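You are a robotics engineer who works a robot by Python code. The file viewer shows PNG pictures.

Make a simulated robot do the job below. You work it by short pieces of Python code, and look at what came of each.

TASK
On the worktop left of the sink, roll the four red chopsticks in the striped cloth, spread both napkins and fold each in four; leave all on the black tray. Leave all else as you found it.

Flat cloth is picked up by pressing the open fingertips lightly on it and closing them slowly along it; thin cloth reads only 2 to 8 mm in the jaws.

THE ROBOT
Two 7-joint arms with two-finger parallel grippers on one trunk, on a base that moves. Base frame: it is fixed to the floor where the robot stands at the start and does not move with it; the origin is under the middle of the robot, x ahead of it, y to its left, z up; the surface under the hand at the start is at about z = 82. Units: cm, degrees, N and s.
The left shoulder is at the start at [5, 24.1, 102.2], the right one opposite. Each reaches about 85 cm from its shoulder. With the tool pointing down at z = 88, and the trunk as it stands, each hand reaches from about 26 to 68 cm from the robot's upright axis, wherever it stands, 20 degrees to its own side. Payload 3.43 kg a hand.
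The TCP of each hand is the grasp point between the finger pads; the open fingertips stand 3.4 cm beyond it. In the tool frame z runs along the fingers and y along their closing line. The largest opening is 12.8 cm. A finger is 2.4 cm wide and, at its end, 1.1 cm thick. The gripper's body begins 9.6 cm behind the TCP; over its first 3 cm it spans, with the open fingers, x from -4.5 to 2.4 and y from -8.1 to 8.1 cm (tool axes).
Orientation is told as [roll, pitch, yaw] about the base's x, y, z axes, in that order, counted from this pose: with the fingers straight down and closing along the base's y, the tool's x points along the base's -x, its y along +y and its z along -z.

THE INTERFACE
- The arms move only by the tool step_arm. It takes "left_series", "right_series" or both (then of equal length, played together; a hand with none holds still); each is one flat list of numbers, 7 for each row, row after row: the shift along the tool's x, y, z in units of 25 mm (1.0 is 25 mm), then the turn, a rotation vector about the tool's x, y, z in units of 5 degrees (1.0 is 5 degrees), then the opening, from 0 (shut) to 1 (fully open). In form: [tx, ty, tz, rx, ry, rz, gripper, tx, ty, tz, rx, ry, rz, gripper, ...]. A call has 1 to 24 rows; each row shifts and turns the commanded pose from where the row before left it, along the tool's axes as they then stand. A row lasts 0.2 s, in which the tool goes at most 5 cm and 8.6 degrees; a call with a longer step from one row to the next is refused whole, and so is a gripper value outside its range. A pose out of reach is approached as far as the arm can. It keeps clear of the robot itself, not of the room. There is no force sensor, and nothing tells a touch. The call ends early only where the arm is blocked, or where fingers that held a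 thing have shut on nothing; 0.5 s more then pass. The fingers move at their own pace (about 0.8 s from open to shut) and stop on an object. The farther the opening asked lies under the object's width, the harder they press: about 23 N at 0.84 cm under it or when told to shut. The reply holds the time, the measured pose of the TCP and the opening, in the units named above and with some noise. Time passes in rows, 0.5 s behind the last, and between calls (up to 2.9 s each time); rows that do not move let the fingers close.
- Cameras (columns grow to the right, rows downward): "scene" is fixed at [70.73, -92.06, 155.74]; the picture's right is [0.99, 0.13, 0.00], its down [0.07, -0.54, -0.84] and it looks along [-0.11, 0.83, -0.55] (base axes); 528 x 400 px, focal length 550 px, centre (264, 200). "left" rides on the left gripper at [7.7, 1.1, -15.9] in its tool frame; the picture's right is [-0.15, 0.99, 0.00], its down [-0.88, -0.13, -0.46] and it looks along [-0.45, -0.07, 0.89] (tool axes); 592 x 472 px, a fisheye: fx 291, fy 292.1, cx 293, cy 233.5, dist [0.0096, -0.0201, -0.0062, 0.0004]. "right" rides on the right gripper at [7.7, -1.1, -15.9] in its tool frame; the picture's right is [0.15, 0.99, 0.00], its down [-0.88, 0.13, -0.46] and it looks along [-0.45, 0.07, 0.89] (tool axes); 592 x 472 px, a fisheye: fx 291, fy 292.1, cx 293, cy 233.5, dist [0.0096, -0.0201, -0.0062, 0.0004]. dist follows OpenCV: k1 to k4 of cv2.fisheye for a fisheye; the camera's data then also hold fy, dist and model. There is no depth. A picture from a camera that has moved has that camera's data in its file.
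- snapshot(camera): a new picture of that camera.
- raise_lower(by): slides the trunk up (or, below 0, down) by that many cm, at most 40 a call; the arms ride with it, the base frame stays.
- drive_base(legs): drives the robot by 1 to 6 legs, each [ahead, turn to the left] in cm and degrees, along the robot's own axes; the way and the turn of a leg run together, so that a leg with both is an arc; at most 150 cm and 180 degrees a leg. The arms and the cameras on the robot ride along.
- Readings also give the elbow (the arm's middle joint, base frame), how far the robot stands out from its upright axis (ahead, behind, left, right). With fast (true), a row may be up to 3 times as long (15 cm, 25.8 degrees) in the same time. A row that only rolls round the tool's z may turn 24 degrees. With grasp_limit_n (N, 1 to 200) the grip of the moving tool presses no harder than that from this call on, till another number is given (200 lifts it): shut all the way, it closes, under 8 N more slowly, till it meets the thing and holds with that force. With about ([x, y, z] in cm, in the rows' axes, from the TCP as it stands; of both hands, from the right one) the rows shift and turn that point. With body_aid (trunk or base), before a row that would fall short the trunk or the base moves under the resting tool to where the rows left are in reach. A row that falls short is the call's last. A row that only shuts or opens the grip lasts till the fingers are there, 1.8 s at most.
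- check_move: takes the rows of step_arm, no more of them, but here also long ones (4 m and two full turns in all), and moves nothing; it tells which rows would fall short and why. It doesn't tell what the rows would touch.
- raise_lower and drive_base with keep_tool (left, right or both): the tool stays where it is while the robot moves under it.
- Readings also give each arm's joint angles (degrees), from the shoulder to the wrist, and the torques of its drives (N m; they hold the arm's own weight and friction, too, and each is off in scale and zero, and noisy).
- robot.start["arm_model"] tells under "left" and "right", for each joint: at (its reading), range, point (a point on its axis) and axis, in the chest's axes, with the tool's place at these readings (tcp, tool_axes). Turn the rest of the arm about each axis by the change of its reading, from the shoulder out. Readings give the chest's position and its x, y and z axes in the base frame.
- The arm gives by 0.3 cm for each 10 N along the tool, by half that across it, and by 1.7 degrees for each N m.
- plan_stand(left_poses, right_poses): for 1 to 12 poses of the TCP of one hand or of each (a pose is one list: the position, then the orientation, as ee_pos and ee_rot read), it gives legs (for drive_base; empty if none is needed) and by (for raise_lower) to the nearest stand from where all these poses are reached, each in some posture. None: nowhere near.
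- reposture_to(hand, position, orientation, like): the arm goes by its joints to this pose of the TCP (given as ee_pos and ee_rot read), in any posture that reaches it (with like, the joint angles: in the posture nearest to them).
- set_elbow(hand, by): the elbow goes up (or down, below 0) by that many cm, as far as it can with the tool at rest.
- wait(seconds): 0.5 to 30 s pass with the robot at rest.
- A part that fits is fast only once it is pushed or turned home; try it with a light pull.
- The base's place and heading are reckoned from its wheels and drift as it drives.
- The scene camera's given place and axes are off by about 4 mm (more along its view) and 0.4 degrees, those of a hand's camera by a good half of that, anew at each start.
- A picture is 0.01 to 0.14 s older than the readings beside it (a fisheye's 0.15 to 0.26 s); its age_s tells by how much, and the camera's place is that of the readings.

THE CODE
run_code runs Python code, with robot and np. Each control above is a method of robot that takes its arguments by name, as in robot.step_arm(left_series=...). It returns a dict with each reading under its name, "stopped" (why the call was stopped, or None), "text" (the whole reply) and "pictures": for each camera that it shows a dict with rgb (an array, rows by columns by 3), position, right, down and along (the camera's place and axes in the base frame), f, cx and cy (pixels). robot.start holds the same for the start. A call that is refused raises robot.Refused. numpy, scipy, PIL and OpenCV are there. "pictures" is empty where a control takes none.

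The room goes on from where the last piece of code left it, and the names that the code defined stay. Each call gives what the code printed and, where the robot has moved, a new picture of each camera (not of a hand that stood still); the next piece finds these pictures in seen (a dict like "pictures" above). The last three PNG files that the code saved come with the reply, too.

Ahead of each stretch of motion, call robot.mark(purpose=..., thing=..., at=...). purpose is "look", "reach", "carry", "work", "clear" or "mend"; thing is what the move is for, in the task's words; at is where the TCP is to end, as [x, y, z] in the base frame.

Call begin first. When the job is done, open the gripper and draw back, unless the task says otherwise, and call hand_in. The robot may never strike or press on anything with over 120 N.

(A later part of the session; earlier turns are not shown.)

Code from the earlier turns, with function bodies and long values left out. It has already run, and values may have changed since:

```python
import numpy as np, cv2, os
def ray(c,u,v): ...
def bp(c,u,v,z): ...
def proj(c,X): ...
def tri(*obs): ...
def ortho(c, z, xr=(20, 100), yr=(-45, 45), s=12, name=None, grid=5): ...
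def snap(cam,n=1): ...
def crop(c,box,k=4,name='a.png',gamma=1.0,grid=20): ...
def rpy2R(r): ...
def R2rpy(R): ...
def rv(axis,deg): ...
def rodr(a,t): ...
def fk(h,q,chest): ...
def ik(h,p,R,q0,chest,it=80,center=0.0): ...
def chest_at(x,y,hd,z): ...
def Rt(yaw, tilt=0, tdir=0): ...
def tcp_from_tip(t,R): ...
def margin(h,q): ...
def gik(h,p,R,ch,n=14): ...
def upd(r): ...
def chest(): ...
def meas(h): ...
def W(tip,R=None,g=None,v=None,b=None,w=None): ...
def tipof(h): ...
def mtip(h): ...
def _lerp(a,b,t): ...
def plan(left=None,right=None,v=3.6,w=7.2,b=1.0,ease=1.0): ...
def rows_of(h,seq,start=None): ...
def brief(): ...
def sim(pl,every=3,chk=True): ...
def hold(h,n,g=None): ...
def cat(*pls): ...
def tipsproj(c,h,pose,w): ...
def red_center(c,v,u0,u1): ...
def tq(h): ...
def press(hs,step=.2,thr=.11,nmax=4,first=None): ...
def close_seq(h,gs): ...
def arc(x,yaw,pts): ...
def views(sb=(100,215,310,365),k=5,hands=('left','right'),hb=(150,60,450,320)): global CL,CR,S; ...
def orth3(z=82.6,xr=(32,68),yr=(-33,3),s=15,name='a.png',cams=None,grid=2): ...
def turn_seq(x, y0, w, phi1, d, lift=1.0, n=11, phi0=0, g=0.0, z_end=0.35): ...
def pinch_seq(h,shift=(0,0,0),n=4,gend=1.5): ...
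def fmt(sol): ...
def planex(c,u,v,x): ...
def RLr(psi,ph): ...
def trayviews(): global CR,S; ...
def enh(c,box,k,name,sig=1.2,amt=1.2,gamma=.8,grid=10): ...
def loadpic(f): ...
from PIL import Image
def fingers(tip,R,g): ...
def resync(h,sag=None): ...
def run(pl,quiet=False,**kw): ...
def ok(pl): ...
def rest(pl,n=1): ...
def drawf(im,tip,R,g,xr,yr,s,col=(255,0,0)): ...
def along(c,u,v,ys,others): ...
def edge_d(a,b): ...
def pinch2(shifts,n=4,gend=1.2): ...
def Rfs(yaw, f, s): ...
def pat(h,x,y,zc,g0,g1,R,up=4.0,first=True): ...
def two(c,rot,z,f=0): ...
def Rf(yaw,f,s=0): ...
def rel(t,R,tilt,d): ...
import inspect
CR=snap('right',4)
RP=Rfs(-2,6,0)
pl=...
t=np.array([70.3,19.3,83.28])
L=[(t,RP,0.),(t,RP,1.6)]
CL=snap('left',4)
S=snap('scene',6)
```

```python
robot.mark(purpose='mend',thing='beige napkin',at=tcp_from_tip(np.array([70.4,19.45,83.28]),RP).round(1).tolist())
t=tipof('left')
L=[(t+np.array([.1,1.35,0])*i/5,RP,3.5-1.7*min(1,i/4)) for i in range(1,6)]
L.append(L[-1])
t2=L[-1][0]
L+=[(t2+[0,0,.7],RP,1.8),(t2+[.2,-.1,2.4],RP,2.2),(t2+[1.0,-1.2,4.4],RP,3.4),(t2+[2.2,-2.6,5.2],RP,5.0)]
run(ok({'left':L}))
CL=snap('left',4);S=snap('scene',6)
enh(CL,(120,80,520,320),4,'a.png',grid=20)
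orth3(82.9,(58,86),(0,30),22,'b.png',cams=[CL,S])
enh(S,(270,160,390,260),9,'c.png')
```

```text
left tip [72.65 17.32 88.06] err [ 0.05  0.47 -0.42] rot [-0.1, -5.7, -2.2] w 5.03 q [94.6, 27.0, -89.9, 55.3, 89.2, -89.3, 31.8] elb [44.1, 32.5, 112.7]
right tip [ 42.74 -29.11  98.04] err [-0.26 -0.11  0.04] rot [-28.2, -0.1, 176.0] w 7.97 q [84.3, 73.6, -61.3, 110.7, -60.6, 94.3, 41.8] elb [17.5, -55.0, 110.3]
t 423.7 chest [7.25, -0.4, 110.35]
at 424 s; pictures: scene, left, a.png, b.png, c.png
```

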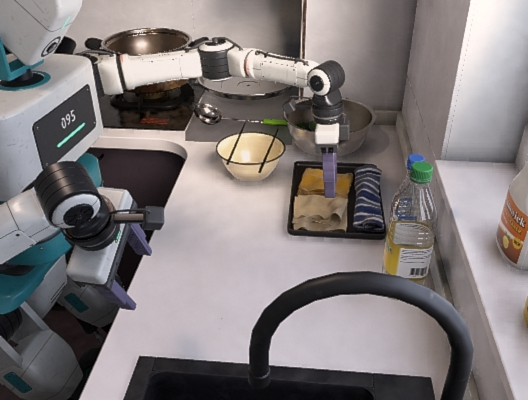

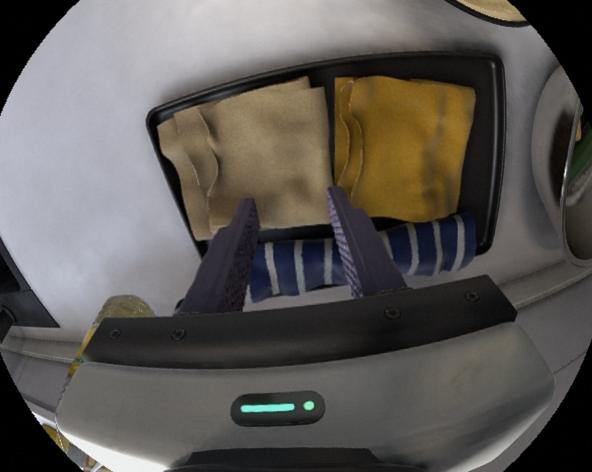

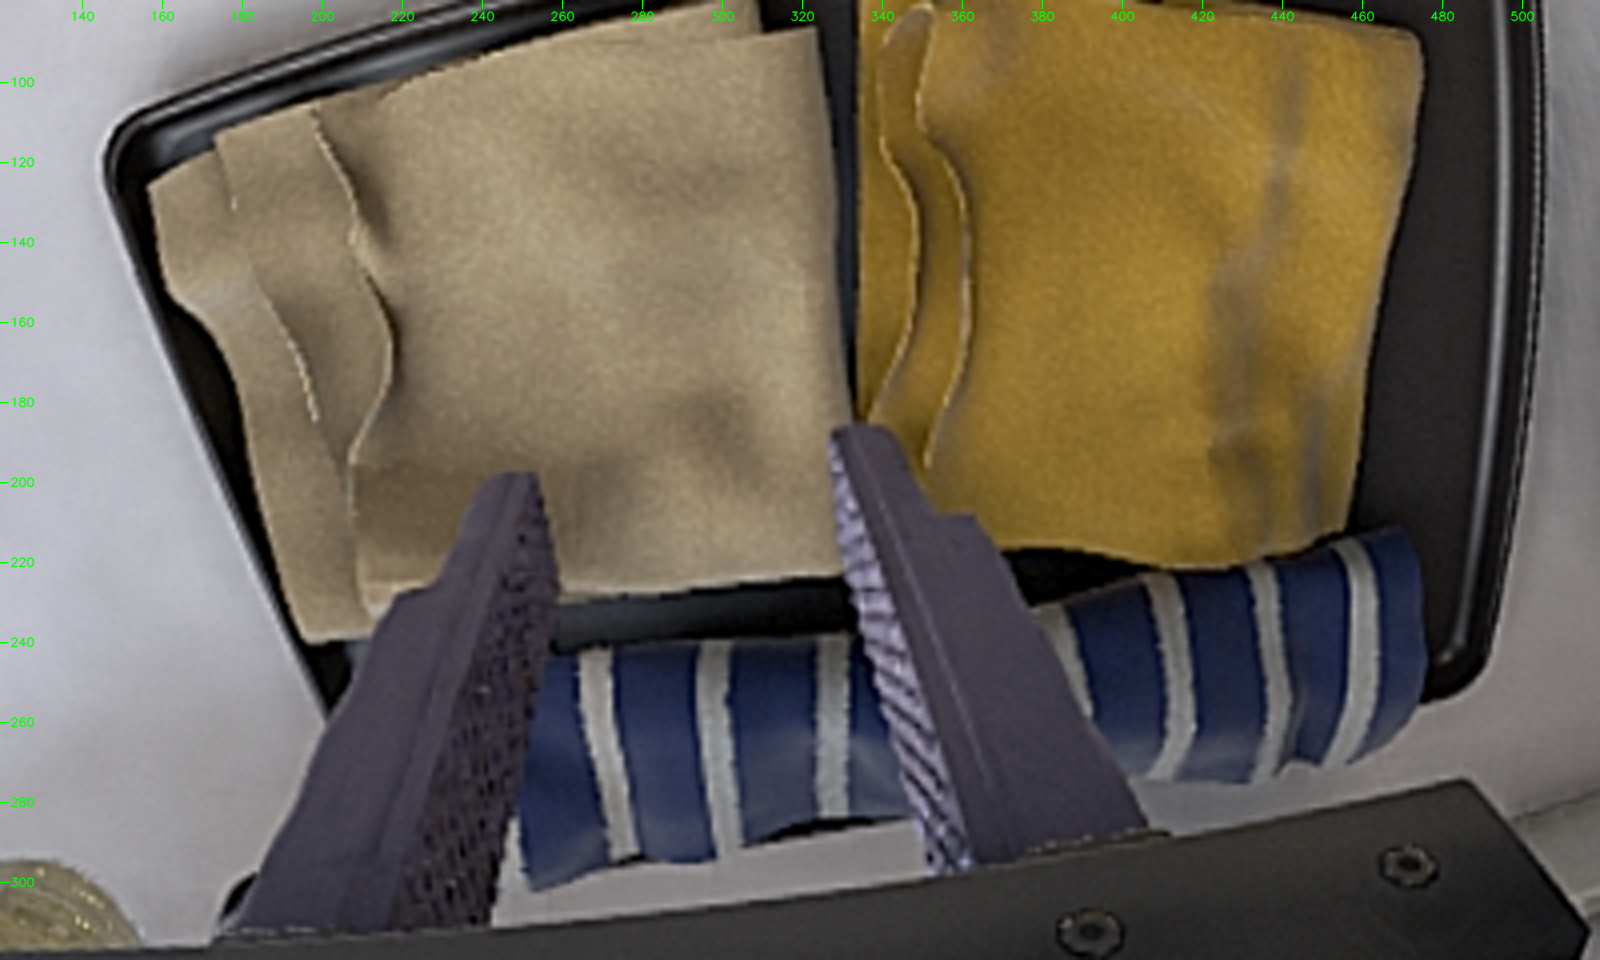

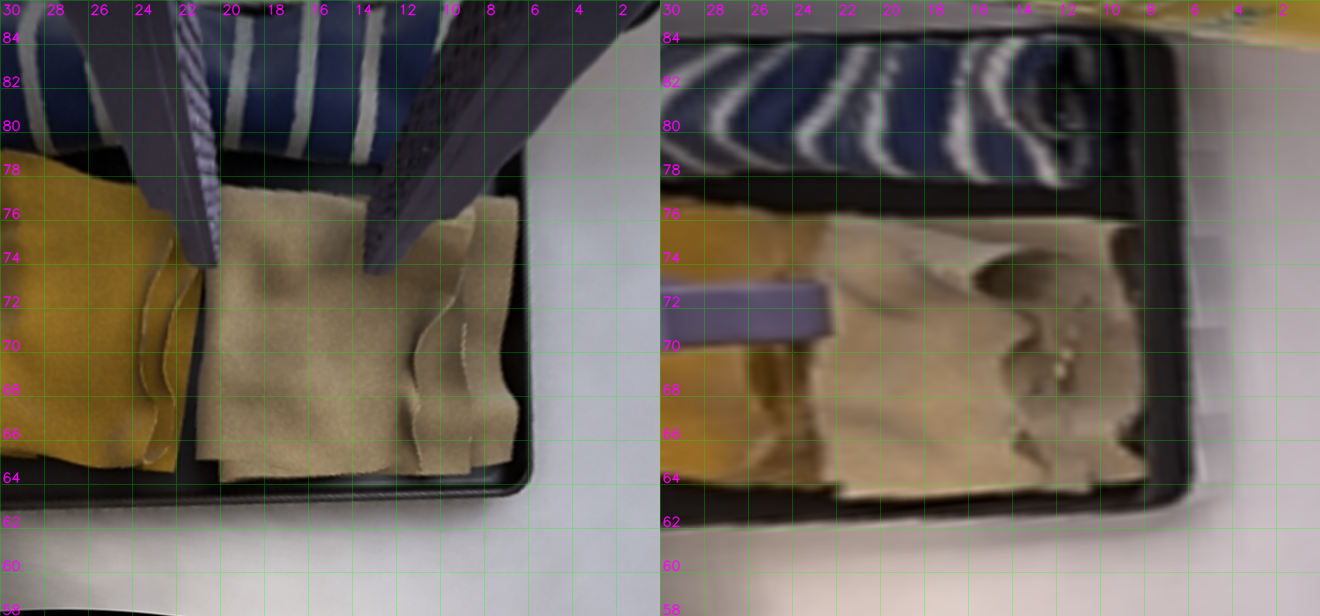

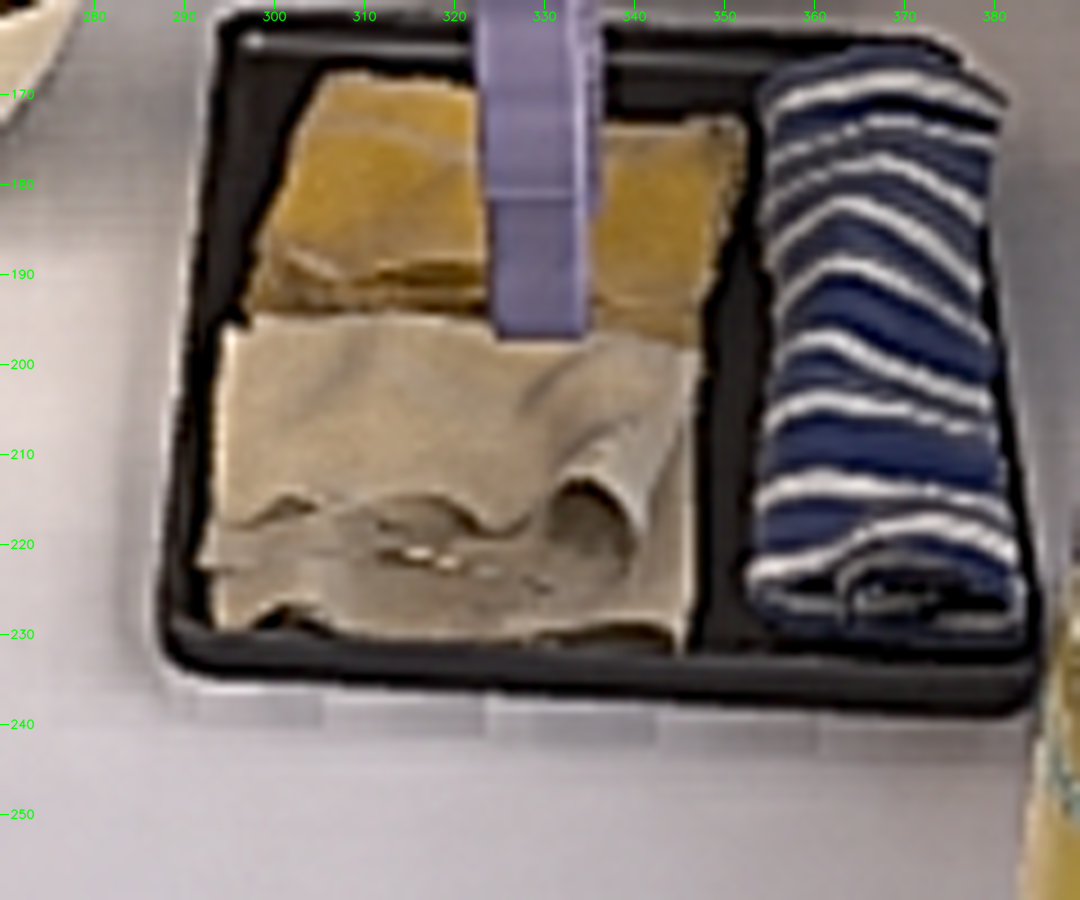

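```python
CL=snap('left',10);S=snap('scene',16)
enh(CL,(140,80,280,250),6,'a.png')
enh(S,(285,190,355,240),18,'c.png',grid=5)
```

```text
at 424 s; pictures: a.png, c.png
```

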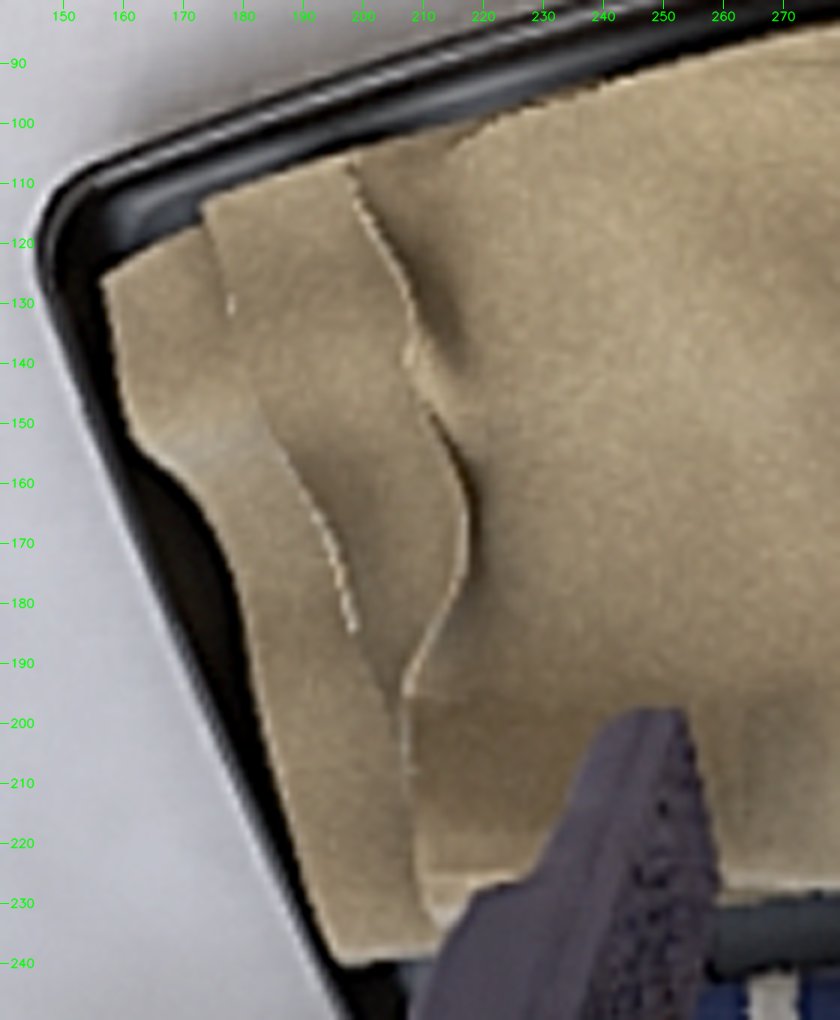

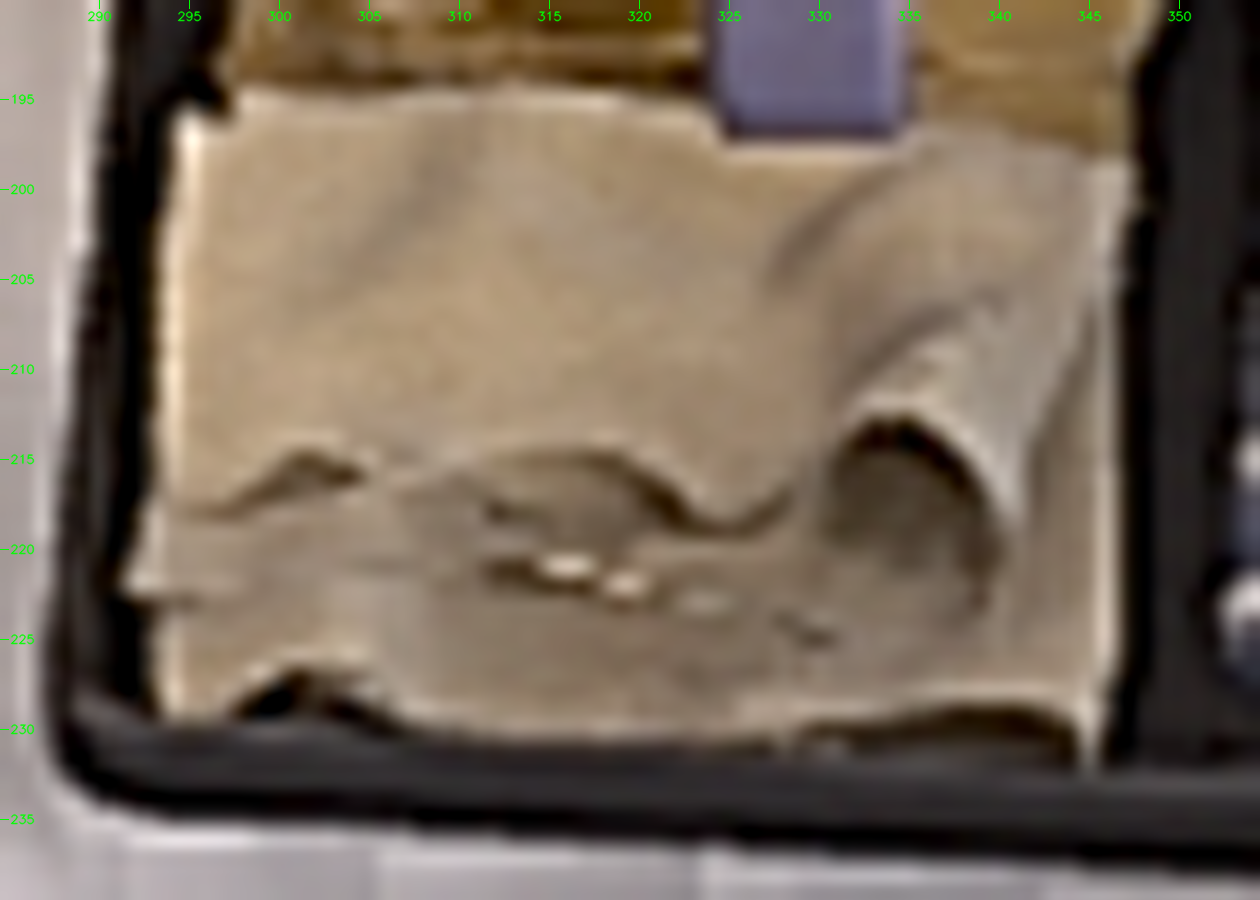

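```python
def curve_tri(pl_,ps):
    ps=np.array(ps,float); tt=np.linspace(0,len(ps)-1,200); q=np.stack([np.interp(tt,range(len(ps)),ps[:,i]) for i in(0,1)],1)
    for u,v in pl_:
        best=min(((tri((CL,u,v),(S,*x))) for x in q),key=lambda r:r[1][0]); print((u,v),best[0].round(2),round(best[1][0],2))
print('corners'); 
for n,o in dict(top=[(CL,197,106),(S,294,218)],third=[(CL,173,114),(S,291.5,222.5)],outer=[(CL,323,87),(S,297.5,194.5)],inner=[(CL,308,77),(S,294,196)],basefar=[(CL,196,240),(S,343,229)]).items(): print(n,*tri(*o))
print('top');curve_tri([(197,106),(204,121),(208,135),(211,147),(217,165),(214,180),(207,195),(207,210),(209,226)],[(294,218),(297,217.7),(301.5,214.3),(305,215.5),(308,215.5),(316,214.3),(320,215.3),(324,218.5),(327,218),(329.5,215.5),(333.5,212.3),(337,214)])
print('third');curve_tri([(173,114),(178,131),(184,148),(193,166),(198,183)],[(291.5,222.5),(300,222),(308,221),(315,220.8),(320,222),(328,224)])
print('base');curve_tri([(157,126),(161,151),(172,162),(180,185),(188,218),(196,240)],[(293.5,230),(297,229),(302,226.5),(307,230),(315,231),(328,230),(339,228.3),(344,229.5)])
for uv in [(146,125),(160,165),(198,255)]: print('rim',bp(CL,*uv,84))
```

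```text
corners
top [64.3  11.16 83.75] [np.float64(0.16292577017388152), np.float64(0.16292577017387447)]
third [64.11  9.06 83.95] [np.float64(0.3741606919539862), np.float64(0.3741606919539948)]
outer [64.62 20.91 84.05] [np.float64(0.472139786004423), np.float64(0.4721397860044094)]
inner [63.77 19.96 84.12] [np.float64(0.3892869616305091), np.float64(0.38928696163051774)]
basefar [75.57  7.4  84.59] [np.float64(0.3561046336873251), np.float64(0.3561046336873466)]
top
(197, 106) [64.46 11.19 83.79] 0.01
(204, 121) [65.71 11.65 84.51] 0.01
(208, 135) [66.89 11.61 84.38] 0.0
(211, 147) [67.85 11.62 84.56] 0.01
(217, 165) [69.4  11.74 84.74] 0.01
(214, 180) [70.65 11.04 84.55] 0.01
(207, 195) [71.61 10.22 85.07] 0.0
(207, 210) [72.45 10.23 86.17] 0.0
(209, 226) [73.75 10.03 86.48] 0.01
third
(173, 114) [64.5   9.12 84.  ] 0.01
(178, 131) [65.93  9.19 84.21] 0.01
(184, 148) [67.39  9.35 84.46] 0.0
(193, 166) [69.07  9.62 84.46] 0.01
(198, 183) [70.69  9.46 84.24] 0.0
base
(157, 126) [65.05  7.19 83.55] 0.0
(161, 151) [67.21  6.94 83.83] 0.0
(172, 162) [68.54  7.35 83.34] 0.01
(180, 185) [70.7   7.43 83.54] 0.01
(188, 218) [73.72  7.38 84.32] 0.02
(196, 240) [75.72  7.35 84.48] 0.28
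rim [64.62  6.45 84.  ]
rim [68.34  6.48 84.  ]
rim [78.06  6.64 84.  ]
at 424 s; pictures: none, as the robot has not moved
```

```python
RS=Rfs(-2,3,0)
robot.mark(purpose='mend',thing='beige napkin',at=tcp_from_tip(np.array([68.2,13.9,83.05]),RS).round(1).tolist())
pl=plan(left=[W((68.6,15.8,85.6),RS,g=0.4,v=1.8),W((68.2,15.7,83.9),v=1.2),W((68.2,15.7,83.05),v=.5,b=0)])
pl=rest(pl,1)
t=pl['left'][-1][0]
pl['left']+=[(t+np.array([0,-1.8,0])*i/4,RS,0.4) for i in range(1,5)]
run(ok(pl))
CL0=CL
CL=snap('left',4);S=snap('scene',6)
enh(CL,(120,80,520,340),4,'a.png',grid=20)
Image.fromarray(np.hstack([ortho(c,83.7,xr=(60,82),yr=(3,25),s=26,grid=2) for c in (CL0,CL,S)])).save('b.png')
enh(S,(270,160,390,260),9,'c.png')
```

```text
left tip [68.32 14.53 82.81] err [ 0.12  0.63 -0.24] rot [0.2, -3.0, -2.1] w 0.39 q [91.1, 29.1, -92.6, 67.0, 89.6, -86.3, 41.4] elb [43.8, 33.6, 110.5]
right tip [ 42.71 -29.14  98.04] err [-0.29 -0.14  0.04] rot [-28.2, -0.1, 176.0] w 7.97 q [84.6, 73.4, -61.2, 110.5, -60.4, 94.6, 41.9] elb [17.5, -55.0, 110.1]
t 426.3 chest [7.22, -0.43, 110.11]
at 426 s; pictures: scene, left, a.png, b.png, c.png
```

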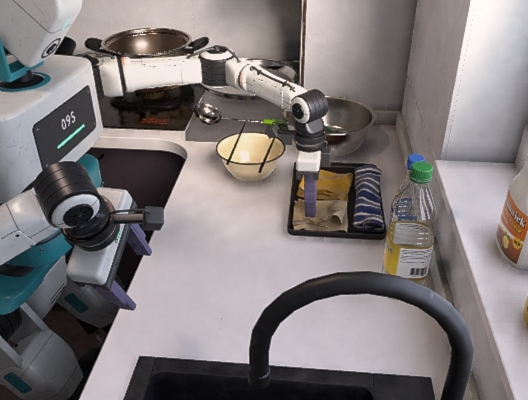

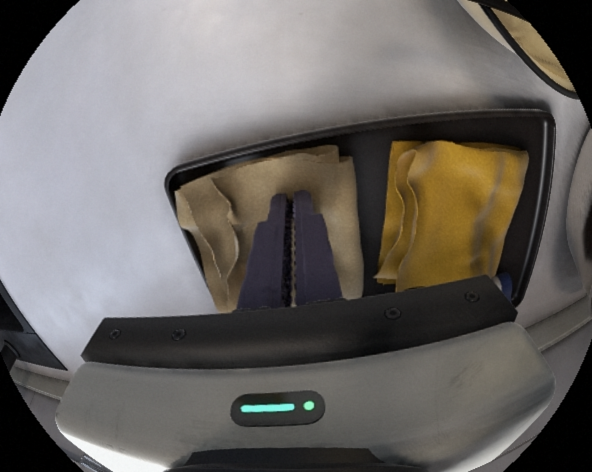

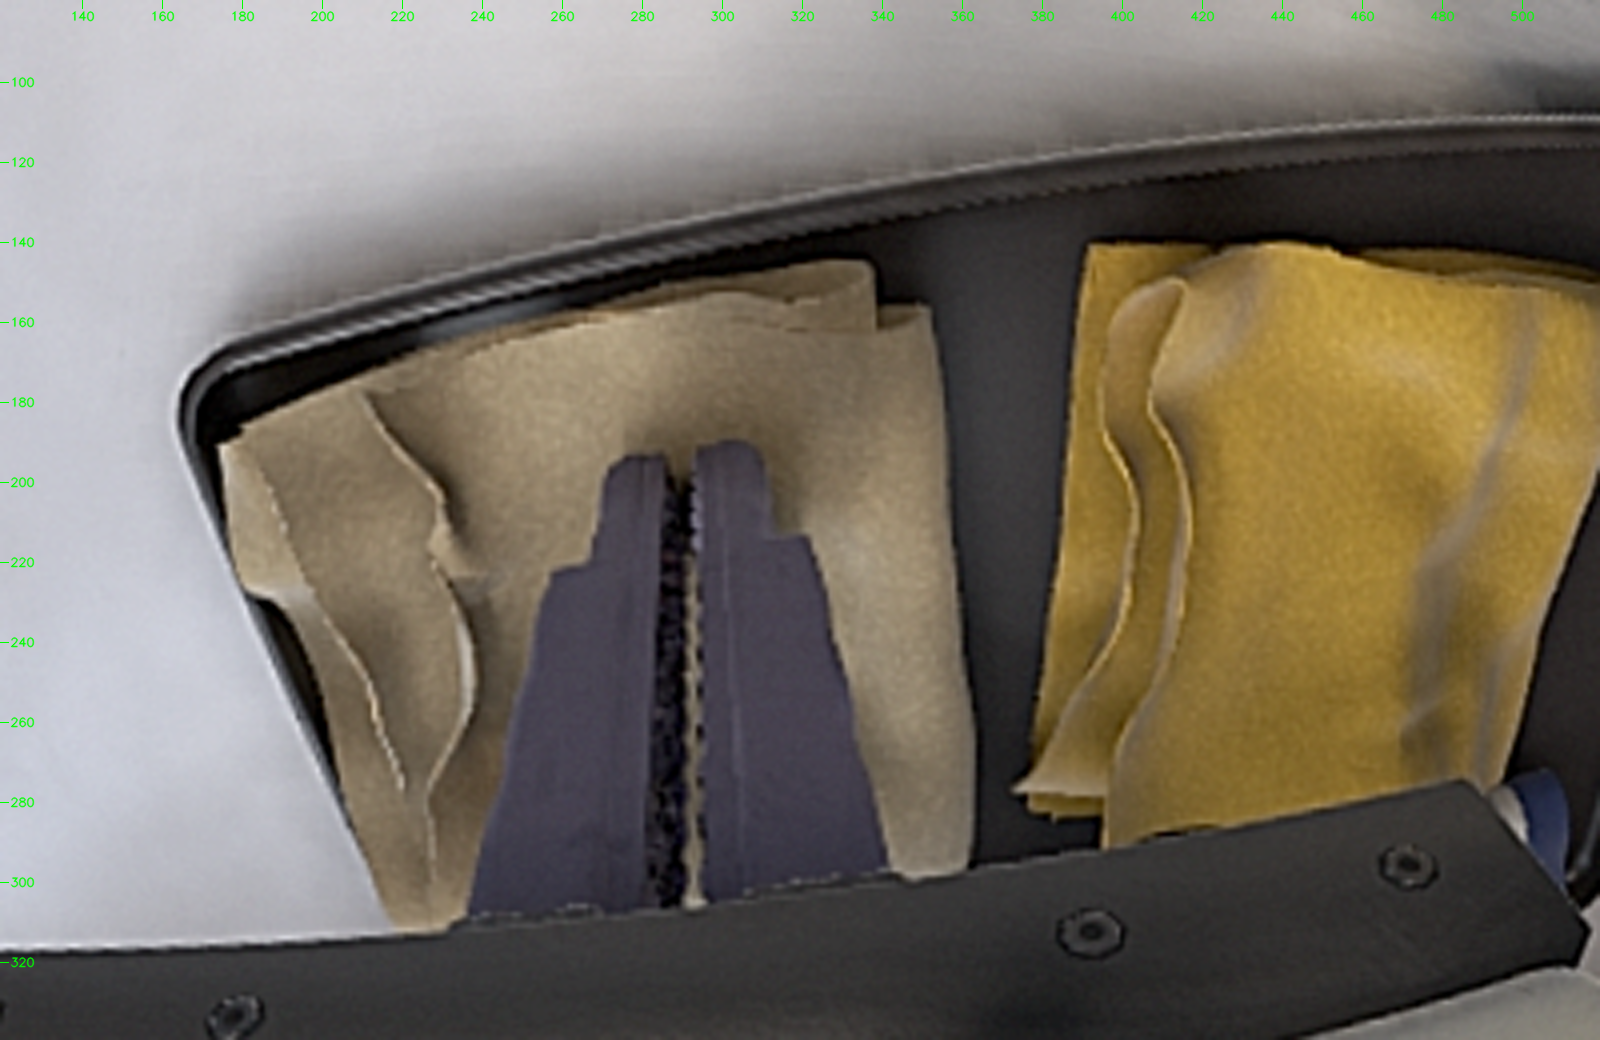

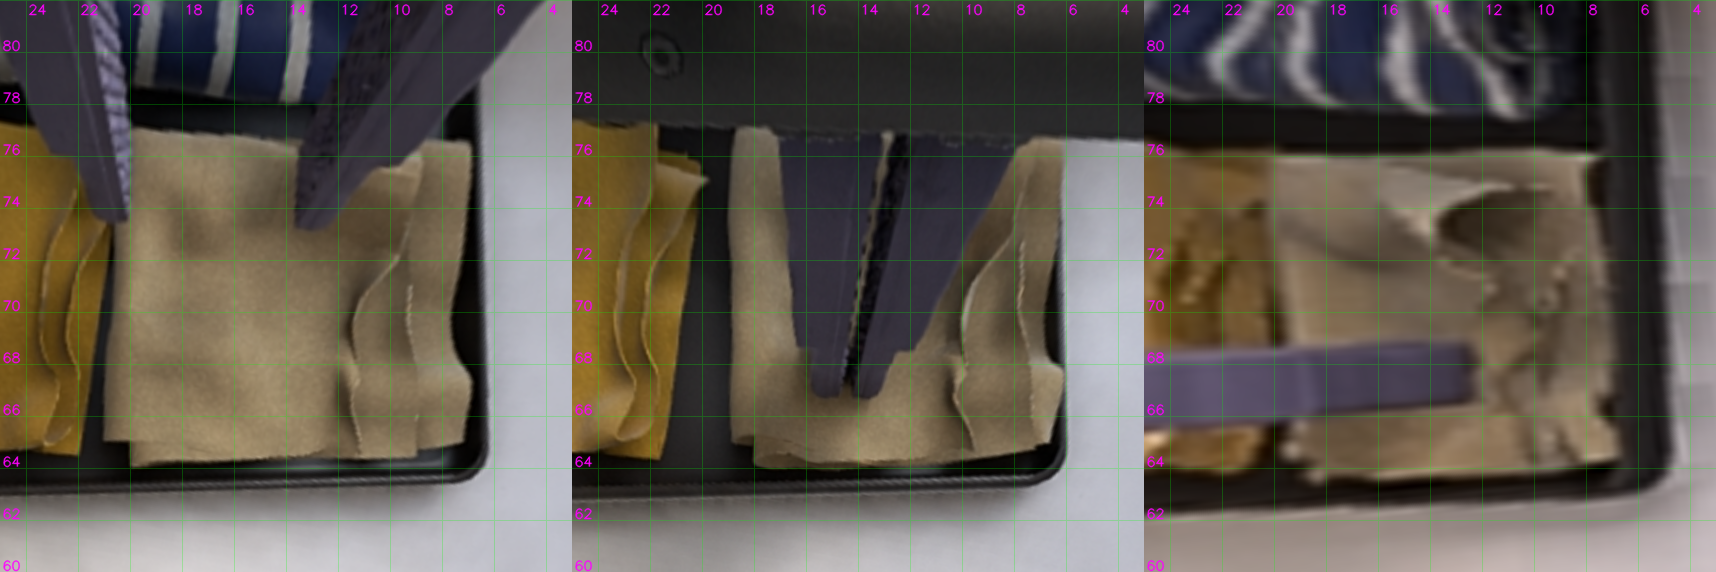

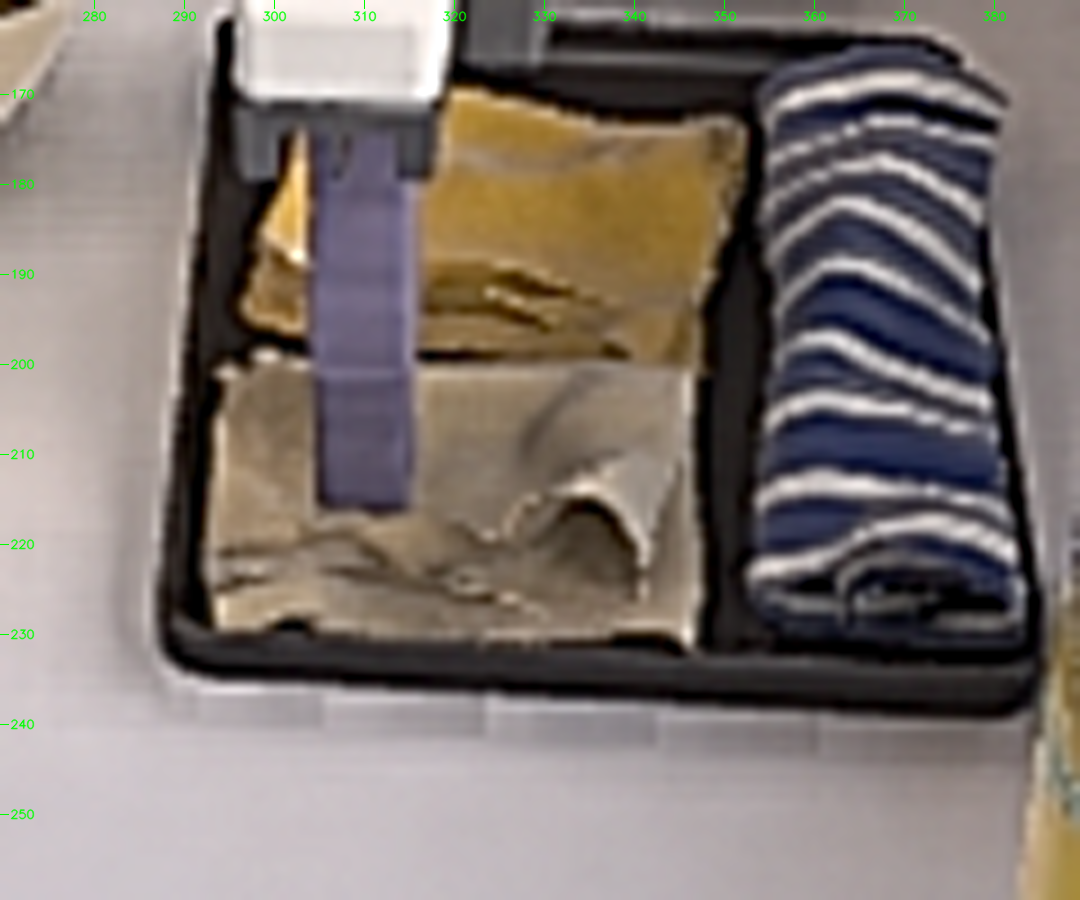

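```python
import linecache
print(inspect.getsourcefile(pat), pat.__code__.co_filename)
ks=[k for k in linecache.cache if not k.startswith('/usr') and 'site-packages' not in k]
print(len(ks),ks[:3],ks[-3:])
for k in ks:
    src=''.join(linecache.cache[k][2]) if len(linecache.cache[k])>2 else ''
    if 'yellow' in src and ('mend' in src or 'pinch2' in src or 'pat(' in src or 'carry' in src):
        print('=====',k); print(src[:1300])
```

```text
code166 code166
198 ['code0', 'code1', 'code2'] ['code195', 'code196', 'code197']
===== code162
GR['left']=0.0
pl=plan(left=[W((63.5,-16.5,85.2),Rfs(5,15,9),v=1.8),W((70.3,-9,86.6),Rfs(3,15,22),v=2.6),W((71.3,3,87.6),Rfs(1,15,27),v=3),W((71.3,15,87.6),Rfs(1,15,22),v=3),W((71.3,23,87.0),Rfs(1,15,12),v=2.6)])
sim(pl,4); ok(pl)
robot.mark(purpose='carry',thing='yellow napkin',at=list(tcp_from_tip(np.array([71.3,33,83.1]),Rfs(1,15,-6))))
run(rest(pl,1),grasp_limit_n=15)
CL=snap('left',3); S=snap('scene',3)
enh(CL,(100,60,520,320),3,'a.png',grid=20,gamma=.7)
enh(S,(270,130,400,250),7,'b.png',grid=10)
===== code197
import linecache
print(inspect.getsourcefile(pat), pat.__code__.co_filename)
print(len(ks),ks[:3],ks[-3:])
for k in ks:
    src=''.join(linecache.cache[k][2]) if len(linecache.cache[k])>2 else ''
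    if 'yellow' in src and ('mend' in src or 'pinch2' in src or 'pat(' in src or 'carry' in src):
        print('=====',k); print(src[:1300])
at 426 s; pictures: none, as the robot has not moved
```

```python
def look(name='b.png',prev=True):
    global CL,CL0,S
    CL0=CL; CL=snap('left',5);S=snap('scene',8)
    enh(CL,(120,80,520,340),4,'a.png',grid=20)
    Image.fromarray(np.hstack([ortho(c,83.7,xr=(60,82),yr=(3,25),s=26,grid=2) for c in (CL0,CL,S)])).save(name)
    enh(S,(280,165,390,245),10,'c.png')
t=tipof('left')
run(ok({'left':[(t+[0,0,.22],RS,.4),(t+[0,0,.42],RS,.4)]}))
look()
```

```text
left tip [68.31 14.41 83.02] err [ 0.11  0.51 -0.45] rot [0.2, -2.9, -2.2] w 0.36 q [91.2, 29.0, -92.5, 67.0, 89.7, -86.6, 41.5] elb [43.8, 33.6, 110.6]
right tip [ 42.74 -29.14  98.03] err [-0.26 -0.14  0.03] rot [-28.2, -0.1, 176.0] w 7.97 q [84.6, 73.4, -61.2, 110.5, -60.4, 94.6, 42.0] elb [17.5, -55.0, 110.1]
t 427.0 chest [7.25, -0.42, 110.1]
at 427 s; pictures: scene, a.png, b.png, c.png
```

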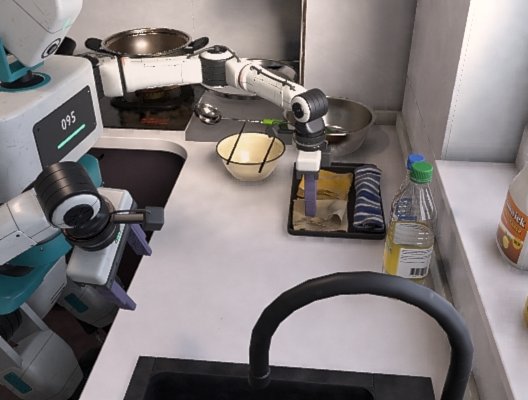

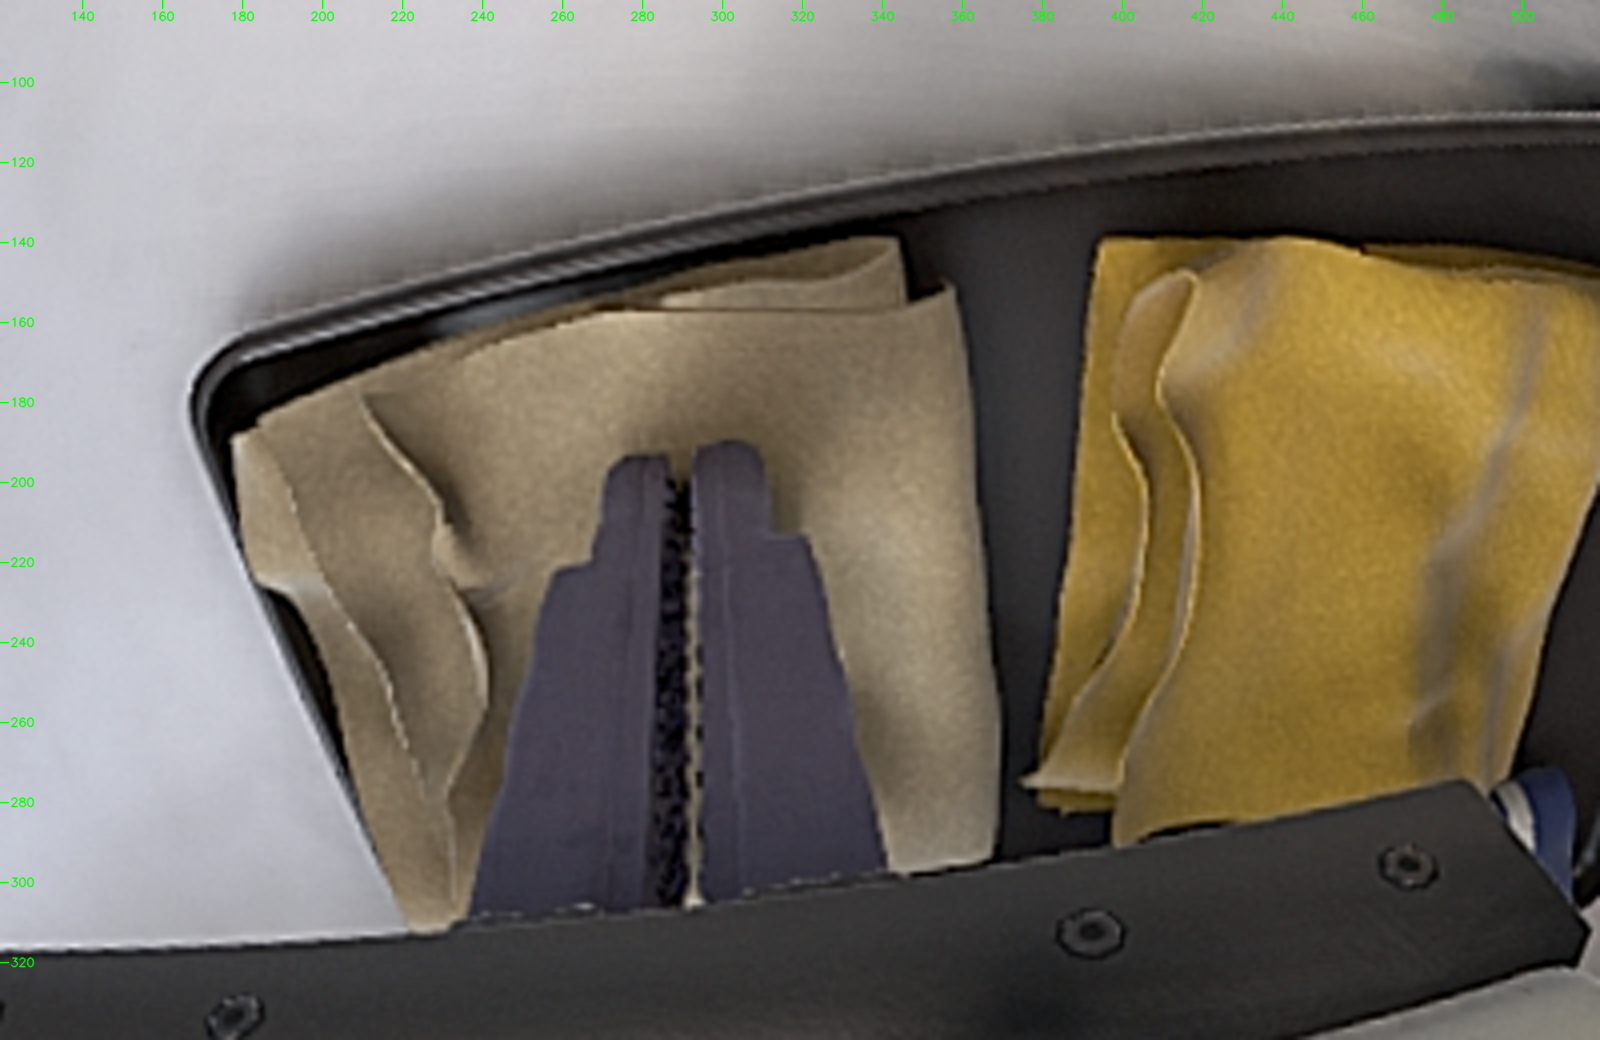

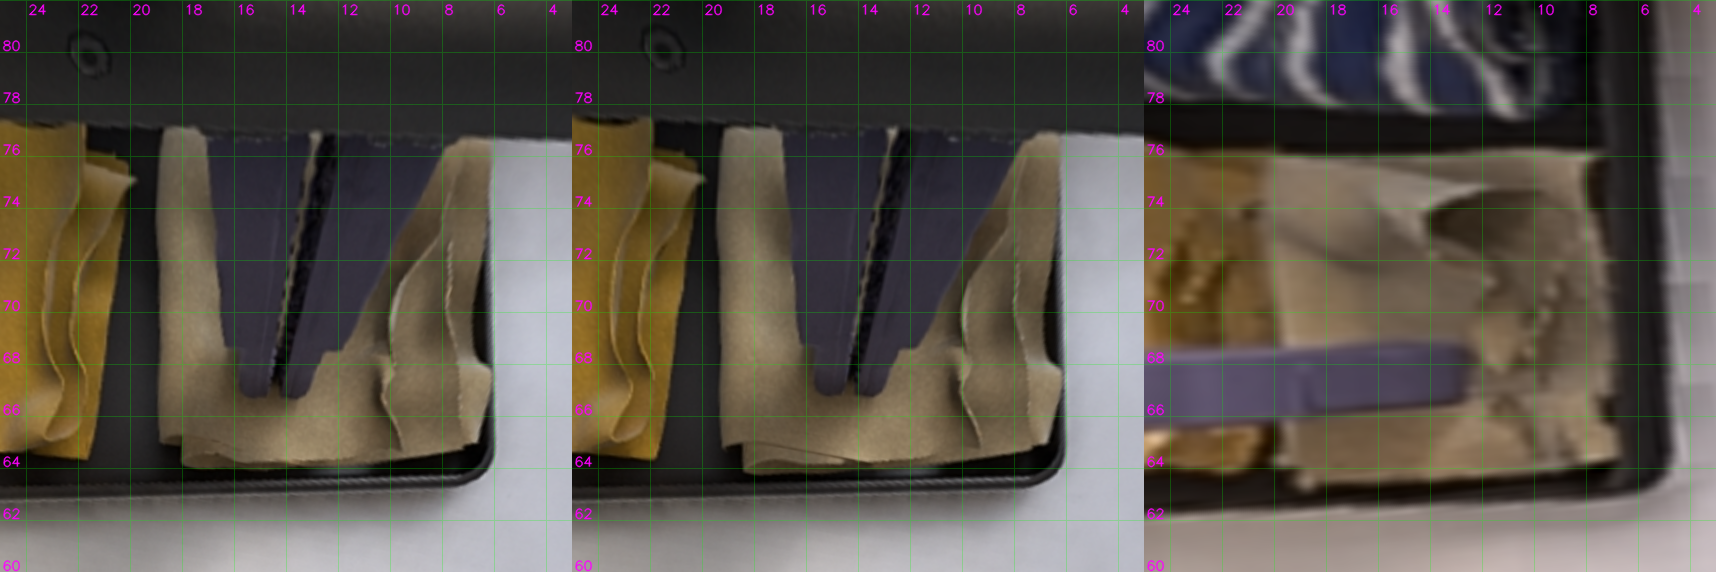

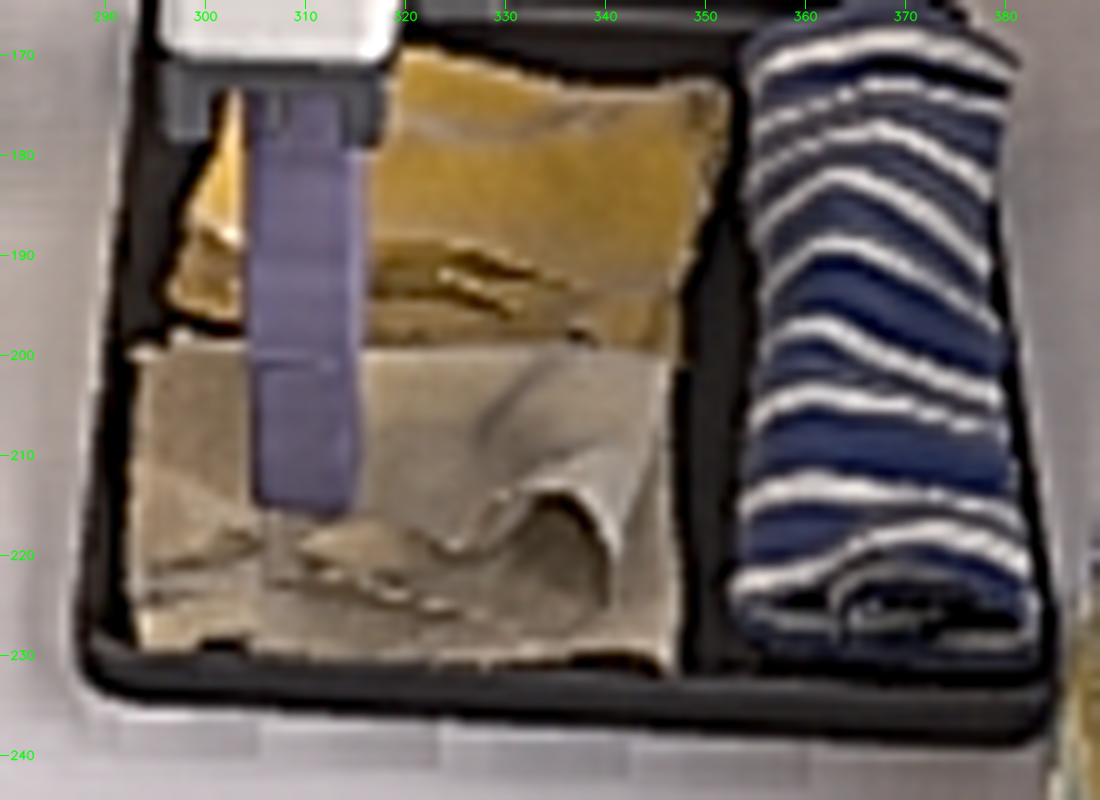

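```python
t=tipof('left')
robot.mark(purpose='mend',thing='beige napkin',at=tcp_from_tip(t+[0,-1.6,.06],RS).round(1).tolist())
run(ok({'left':[(t+np.array([0,-1.6*i/5,.06]),RS,.4) for i in range(1,6)]}))
look()
```

```text
left tip [68.28 12.78 83.06] err [ 0.08  0.48 -0.47] rot [0.2, -3.0, -2.2] w 0.36 q [91.1, 26.9, -92.1, 66.1, 89.4, -86.8, 42.7] elb [44.2, 32.5, 110.6]
right tip [ 42.75 -29.13  98.03] err [-0.25 -0.13  0.03] rot [-28.2, -0.1, 176.0] w 7.97 q [84.6, 73.4, -61.2, 110.5, -60.4, 94.6, 42.0] elb [17.6, -55.0, 110.1]
t 428.4 chest [7.25, -0.42, 110.11]
at 428 s; pictures: scene, left, a.png, b.png, c.png
```

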